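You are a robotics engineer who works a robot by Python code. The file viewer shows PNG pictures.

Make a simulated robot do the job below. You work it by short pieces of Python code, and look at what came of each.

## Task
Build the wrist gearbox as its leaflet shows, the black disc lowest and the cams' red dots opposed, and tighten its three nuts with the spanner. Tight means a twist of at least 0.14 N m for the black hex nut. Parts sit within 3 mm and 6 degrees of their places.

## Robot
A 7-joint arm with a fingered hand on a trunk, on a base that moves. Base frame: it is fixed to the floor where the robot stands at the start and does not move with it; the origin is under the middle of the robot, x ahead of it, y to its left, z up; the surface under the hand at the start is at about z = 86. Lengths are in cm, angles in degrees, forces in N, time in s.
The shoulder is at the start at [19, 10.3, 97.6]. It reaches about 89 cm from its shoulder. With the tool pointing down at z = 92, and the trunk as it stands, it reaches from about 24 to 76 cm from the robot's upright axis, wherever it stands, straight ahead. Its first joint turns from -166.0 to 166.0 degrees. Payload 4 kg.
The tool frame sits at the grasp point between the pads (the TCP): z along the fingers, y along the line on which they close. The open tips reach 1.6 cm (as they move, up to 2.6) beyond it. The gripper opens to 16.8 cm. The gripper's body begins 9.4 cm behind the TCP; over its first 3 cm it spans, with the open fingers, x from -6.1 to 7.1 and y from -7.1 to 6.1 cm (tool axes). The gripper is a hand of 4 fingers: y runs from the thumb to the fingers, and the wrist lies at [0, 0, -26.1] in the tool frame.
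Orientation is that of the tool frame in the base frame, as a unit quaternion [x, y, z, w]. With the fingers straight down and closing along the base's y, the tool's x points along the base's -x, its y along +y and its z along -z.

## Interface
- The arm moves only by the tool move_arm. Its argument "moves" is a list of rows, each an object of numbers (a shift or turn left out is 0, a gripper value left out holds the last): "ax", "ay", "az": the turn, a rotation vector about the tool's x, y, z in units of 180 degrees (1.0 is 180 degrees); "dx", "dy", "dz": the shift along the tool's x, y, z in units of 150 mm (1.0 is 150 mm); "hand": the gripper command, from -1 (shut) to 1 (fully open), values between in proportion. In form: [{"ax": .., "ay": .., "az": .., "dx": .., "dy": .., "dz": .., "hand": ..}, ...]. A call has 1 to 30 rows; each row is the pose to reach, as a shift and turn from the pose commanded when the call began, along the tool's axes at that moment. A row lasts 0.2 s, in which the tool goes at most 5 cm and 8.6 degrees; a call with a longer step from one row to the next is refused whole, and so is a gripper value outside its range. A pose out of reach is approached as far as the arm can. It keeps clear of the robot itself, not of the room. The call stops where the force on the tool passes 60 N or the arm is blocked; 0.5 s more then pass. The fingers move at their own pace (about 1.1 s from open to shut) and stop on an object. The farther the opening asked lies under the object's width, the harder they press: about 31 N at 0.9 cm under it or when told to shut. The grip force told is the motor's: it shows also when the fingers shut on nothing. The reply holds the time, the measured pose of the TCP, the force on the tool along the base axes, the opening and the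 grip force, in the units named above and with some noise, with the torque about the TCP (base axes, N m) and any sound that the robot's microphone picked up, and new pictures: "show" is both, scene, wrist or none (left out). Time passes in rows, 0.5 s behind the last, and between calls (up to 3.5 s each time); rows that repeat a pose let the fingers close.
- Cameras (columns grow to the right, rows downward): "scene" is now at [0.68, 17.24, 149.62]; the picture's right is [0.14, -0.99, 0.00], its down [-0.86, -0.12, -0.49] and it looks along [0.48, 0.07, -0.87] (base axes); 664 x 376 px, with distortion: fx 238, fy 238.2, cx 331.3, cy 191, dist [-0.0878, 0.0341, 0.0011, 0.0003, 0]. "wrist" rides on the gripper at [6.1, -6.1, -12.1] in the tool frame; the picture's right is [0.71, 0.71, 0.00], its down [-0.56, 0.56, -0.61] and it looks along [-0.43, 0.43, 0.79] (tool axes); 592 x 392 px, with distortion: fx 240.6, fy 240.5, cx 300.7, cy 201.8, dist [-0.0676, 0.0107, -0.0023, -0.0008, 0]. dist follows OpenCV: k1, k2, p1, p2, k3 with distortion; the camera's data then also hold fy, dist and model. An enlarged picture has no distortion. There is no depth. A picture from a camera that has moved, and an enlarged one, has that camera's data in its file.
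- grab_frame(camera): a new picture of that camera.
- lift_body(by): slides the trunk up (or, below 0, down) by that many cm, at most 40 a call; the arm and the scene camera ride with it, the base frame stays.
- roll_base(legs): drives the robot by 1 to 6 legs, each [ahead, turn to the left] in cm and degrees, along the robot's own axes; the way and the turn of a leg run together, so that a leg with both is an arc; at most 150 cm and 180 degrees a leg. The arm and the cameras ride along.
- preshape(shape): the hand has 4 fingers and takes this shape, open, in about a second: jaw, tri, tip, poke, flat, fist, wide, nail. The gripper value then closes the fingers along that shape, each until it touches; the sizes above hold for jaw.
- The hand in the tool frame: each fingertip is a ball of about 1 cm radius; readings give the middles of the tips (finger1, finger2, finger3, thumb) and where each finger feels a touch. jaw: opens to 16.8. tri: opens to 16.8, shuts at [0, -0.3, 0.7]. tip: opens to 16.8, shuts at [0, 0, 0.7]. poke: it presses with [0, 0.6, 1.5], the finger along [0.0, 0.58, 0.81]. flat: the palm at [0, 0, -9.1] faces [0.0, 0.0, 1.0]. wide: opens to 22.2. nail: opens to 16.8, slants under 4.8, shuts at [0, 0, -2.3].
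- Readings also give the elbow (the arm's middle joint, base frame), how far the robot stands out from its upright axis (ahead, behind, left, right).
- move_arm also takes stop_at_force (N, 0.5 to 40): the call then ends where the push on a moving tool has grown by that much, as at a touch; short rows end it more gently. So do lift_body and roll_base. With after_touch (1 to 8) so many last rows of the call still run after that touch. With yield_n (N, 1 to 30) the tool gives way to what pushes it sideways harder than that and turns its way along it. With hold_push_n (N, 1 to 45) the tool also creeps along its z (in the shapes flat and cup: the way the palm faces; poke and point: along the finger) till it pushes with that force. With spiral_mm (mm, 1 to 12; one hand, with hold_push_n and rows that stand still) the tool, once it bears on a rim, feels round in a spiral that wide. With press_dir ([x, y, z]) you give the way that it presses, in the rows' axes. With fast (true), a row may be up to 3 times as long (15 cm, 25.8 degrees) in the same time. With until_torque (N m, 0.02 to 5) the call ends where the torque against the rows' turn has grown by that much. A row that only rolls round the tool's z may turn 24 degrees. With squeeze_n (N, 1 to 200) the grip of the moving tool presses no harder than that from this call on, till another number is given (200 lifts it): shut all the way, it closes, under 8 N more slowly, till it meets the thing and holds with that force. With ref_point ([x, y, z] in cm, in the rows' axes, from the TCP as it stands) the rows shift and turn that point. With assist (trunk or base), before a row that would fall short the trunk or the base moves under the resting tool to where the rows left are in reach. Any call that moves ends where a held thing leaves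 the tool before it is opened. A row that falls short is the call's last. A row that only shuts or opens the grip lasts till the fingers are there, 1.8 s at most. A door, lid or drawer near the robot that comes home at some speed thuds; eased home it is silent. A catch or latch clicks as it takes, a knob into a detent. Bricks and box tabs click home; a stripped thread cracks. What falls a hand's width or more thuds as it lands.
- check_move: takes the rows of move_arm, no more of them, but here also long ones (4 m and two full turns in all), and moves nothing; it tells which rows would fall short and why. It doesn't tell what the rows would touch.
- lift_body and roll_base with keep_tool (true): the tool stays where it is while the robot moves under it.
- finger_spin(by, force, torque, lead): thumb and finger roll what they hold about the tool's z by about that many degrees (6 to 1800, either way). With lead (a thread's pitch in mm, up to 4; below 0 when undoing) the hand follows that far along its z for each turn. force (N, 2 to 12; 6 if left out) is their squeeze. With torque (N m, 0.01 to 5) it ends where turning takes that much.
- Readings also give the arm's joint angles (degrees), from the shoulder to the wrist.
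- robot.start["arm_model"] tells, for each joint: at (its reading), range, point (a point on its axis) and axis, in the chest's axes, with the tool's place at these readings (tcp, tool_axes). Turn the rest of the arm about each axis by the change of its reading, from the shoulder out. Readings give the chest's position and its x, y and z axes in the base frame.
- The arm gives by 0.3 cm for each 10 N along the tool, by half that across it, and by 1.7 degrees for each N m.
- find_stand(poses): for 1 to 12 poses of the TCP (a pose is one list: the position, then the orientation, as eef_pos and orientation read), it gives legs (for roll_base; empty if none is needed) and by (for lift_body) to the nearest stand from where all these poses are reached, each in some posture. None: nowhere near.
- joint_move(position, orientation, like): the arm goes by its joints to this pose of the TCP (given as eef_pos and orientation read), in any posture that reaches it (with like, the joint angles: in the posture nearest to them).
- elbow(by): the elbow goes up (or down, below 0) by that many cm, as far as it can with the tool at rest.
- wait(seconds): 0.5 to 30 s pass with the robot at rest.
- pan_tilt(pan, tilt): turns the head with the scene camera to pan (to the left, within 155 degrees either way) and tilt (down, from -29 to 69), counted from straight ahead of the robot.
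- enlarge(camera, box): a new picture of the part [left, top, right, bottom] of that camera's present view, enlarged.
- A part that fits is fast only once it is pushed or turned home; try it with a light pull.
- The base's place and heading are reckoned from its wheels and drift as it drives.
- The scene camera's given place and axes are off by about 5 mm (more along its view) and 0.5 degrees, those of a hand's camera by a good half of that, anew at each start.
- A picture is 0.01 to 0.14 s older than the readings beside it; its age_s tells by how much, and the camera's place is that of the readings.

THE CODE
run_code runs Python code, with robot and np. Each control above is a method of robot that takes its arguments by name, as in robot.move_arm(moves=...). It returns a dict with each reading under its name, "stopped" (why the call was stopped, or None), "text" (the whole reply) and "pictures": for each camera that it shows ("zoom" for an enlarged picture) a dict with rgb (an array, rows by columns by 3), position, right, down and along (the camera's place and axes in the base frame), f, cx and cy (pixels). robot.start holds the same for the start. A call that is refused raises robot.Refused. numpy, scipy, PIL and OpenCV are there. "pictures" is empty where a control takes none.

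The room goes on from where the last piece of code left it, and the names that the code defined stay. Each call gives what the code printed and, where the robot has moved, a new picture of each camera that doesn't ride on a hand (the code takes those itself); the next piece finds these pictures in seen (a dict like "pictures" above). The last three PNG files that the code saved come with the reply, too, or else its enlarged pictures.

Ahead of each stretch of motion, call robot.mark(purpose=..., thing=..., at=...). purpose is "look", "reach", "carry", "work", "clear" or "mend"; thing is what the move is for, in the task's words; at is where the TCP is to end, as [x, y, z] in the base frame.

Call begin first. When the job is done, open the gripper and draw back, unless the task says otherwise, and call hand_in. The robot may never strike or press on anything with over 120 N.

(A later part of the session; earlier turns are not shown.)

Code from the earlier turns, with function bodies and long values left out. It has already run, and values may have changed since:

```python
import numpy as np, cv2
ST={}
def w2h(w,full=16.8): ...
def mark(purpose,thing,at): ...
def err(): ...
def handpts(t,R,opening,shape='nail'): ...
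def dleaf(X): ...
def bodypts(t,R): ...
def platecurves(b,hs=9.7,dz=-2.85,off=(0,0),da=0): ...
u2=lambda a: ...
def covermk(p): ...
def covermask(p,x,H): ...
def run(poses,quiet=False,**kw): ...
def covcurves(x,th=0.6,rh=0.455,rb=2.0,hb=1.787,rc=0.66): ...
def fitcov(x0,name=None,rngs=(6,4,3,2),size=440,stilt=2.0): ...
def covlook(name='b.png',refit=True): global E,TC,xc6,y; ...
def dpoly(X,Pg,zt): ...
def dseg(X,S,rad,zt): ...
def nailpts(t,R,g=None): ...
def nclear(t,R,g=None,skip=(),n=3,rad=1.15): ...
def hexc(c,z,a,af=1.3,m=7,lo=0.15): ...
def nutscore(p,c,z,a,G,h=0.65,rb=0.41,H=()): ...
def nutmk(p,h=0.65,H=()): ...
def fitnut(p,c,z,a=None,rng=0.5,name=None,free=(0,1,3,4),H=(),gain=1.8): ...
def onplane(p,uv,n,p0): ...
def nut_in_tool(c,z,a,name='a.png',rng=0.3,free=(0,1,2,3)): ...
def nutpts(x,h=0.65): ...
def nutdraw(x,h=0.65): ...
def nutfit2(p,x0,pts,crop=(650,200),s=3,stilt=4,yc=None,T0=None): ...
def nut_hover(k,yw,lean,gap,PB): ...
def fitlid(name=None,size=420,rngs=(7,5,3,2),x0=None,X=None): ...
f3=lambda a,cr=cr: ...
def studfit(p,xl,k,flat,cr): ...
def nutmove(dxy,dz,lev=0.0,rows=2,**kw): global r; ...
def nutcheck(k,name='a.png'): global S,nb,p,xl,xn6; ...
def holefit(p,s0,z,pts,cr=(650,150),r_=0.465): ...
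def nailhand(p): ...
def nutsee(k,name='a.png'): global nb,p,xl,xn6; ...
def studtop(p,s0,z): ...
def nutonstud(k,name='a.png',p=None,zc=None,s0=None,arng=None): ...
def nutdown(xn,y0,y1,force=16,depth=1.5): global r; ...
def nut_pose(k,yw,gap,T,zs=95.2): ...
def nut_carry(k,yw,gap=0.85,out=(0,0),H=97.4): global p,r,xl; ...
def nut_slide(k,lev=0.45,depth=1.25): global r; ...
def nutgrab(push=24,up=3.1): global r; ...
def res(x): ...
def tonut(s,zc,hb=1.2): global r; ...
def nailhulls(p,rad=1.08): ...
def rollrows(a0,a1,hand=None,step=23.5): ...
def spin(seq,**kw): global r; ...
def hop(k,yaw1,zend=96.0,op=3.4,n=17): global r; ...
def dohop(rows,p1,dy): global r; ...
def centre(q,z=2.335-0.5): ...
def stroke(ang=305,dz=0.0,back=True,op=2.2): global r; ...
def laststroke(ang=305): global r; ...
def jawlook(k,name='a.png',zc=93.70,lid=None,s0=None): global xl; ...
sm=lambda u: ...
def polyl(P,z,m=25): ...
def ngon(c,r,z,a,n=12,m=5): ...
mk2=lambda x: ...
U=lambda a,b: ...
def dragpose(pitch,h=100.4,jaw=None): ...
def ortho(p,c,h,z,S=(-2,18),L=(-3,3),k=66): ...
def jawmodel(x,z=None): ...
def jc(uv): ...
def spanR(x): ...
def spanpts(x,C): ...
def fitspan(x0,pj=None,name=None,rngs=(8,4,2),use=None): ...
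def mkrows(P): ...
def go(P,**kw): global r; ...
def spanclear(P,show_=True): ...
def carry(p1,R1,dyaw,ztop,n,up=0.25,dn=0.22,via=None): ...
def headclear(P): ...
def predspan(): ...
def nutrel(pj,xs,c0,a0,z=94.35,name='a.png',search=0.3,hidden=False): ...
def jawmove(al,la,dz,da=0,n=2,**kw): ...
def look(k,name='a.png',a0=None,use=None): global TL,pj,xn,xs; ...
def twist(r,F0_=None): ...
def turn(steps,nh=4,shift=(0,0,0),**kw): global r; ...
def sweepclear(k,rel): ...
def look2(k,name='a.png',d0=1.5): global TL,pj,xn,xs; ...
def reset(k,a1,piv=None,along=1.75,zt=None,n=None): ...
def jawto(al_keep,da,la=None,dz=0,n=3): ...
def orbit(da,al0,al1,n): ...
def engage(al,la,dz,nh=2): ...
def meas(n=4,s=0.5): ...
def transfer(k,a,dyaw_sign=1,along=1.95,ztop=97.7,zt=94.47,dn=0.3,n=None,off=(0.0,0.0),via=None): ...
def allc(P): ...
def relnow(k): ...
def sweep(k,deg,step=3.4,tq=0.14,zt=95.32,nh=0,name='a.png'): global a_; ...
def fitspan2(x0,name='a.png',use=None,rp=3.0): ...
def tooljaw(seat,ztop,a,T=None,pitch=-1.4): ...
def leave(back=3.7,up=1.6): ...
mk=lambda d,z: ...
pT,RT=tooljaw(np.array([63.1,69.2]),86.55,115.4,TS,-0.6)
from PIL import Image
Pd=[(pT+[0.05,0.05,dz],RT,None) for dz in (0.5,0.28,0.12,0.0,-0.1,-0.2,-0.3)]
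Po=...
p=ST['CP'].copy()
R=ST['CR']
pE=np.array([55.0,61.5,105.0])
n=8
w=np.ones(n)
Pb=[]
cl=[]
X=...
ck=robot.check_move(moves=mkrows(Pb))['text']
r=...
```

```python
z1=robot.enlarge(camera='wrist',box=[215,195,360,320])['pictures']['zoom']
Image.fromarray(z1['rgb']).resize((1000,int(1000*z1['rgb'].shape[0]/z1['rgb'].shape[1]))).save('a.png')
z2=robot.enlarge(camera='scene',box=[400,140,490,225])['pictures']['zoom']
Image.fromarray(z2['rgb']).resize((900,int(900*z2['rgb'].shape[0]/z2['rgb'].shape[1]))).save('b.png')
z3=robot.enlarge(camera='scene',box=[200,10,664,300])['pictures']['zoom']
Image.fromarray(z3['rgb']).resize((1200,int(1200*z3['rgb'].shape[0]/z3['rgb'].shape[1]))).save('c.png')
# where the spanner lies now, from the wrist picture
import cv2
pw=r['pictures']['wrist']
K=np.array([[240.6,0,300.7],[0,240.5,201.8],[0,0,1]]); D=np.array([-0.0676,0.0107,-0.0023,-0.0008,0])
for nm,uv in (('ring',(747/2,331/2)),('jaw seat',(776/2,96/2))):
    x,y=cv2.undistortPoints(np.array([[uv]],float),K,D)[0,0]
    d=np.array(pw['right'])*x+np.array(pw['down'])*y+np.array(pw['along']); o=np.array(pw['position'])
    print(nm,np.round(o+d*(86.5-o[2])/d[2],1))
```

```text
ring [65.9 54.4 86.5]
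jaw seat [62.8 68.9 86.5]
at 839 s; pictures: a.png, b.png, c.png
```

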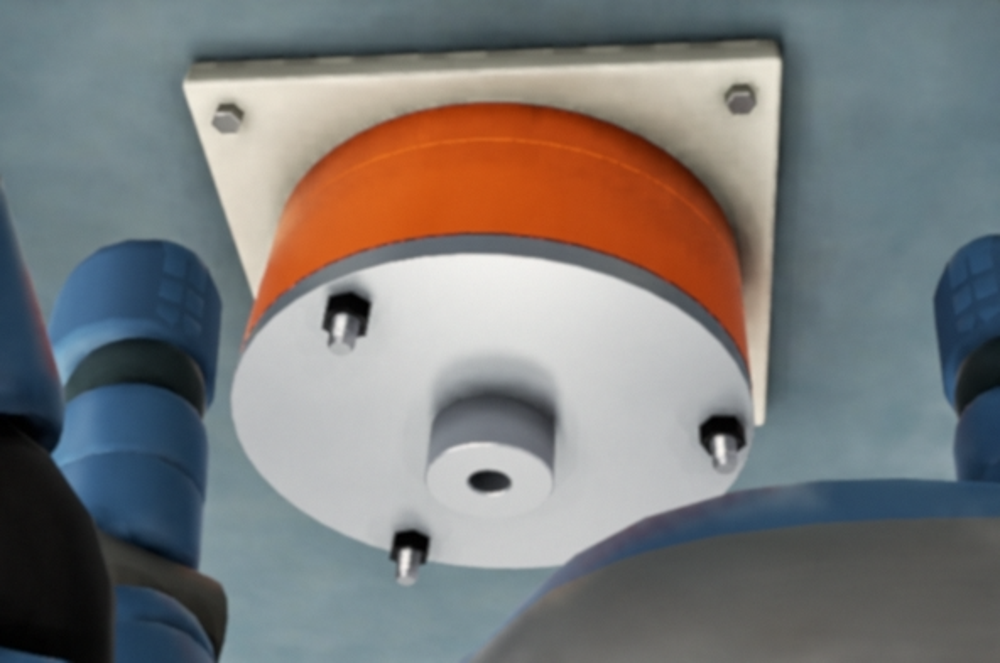

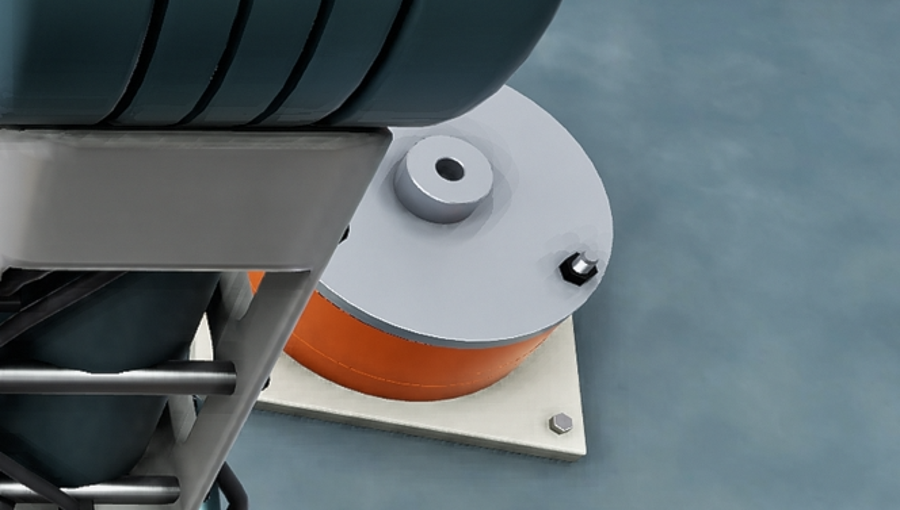

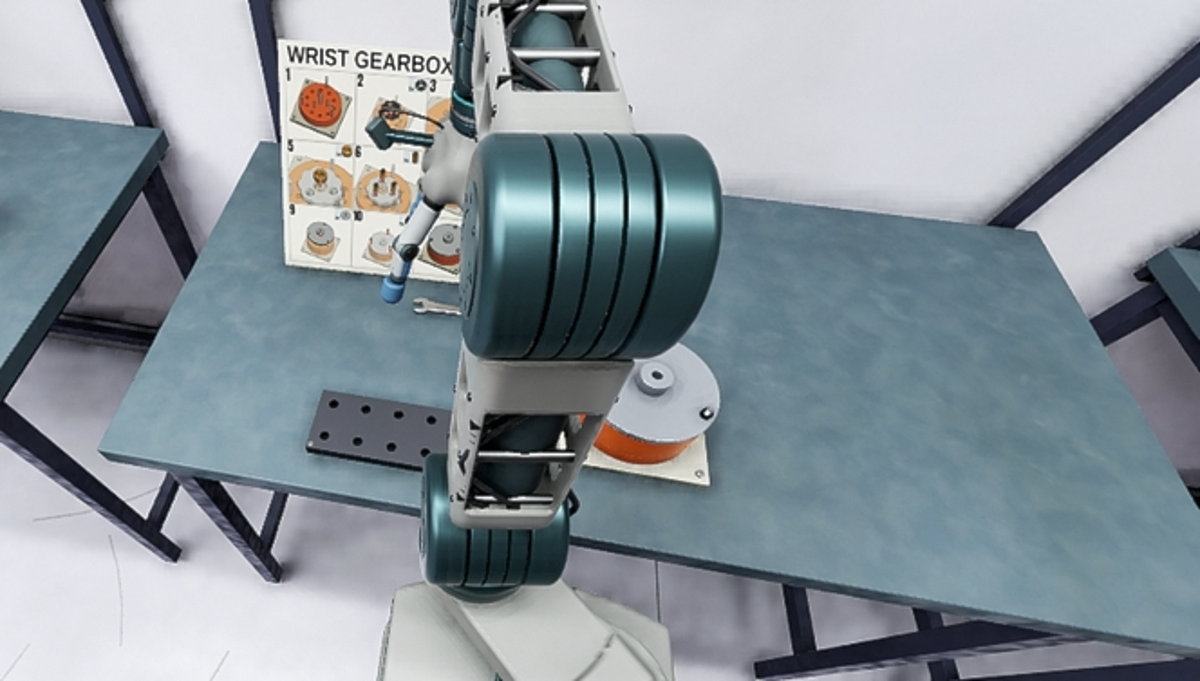

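Request:
hand_in()

```text
Handed in.
```

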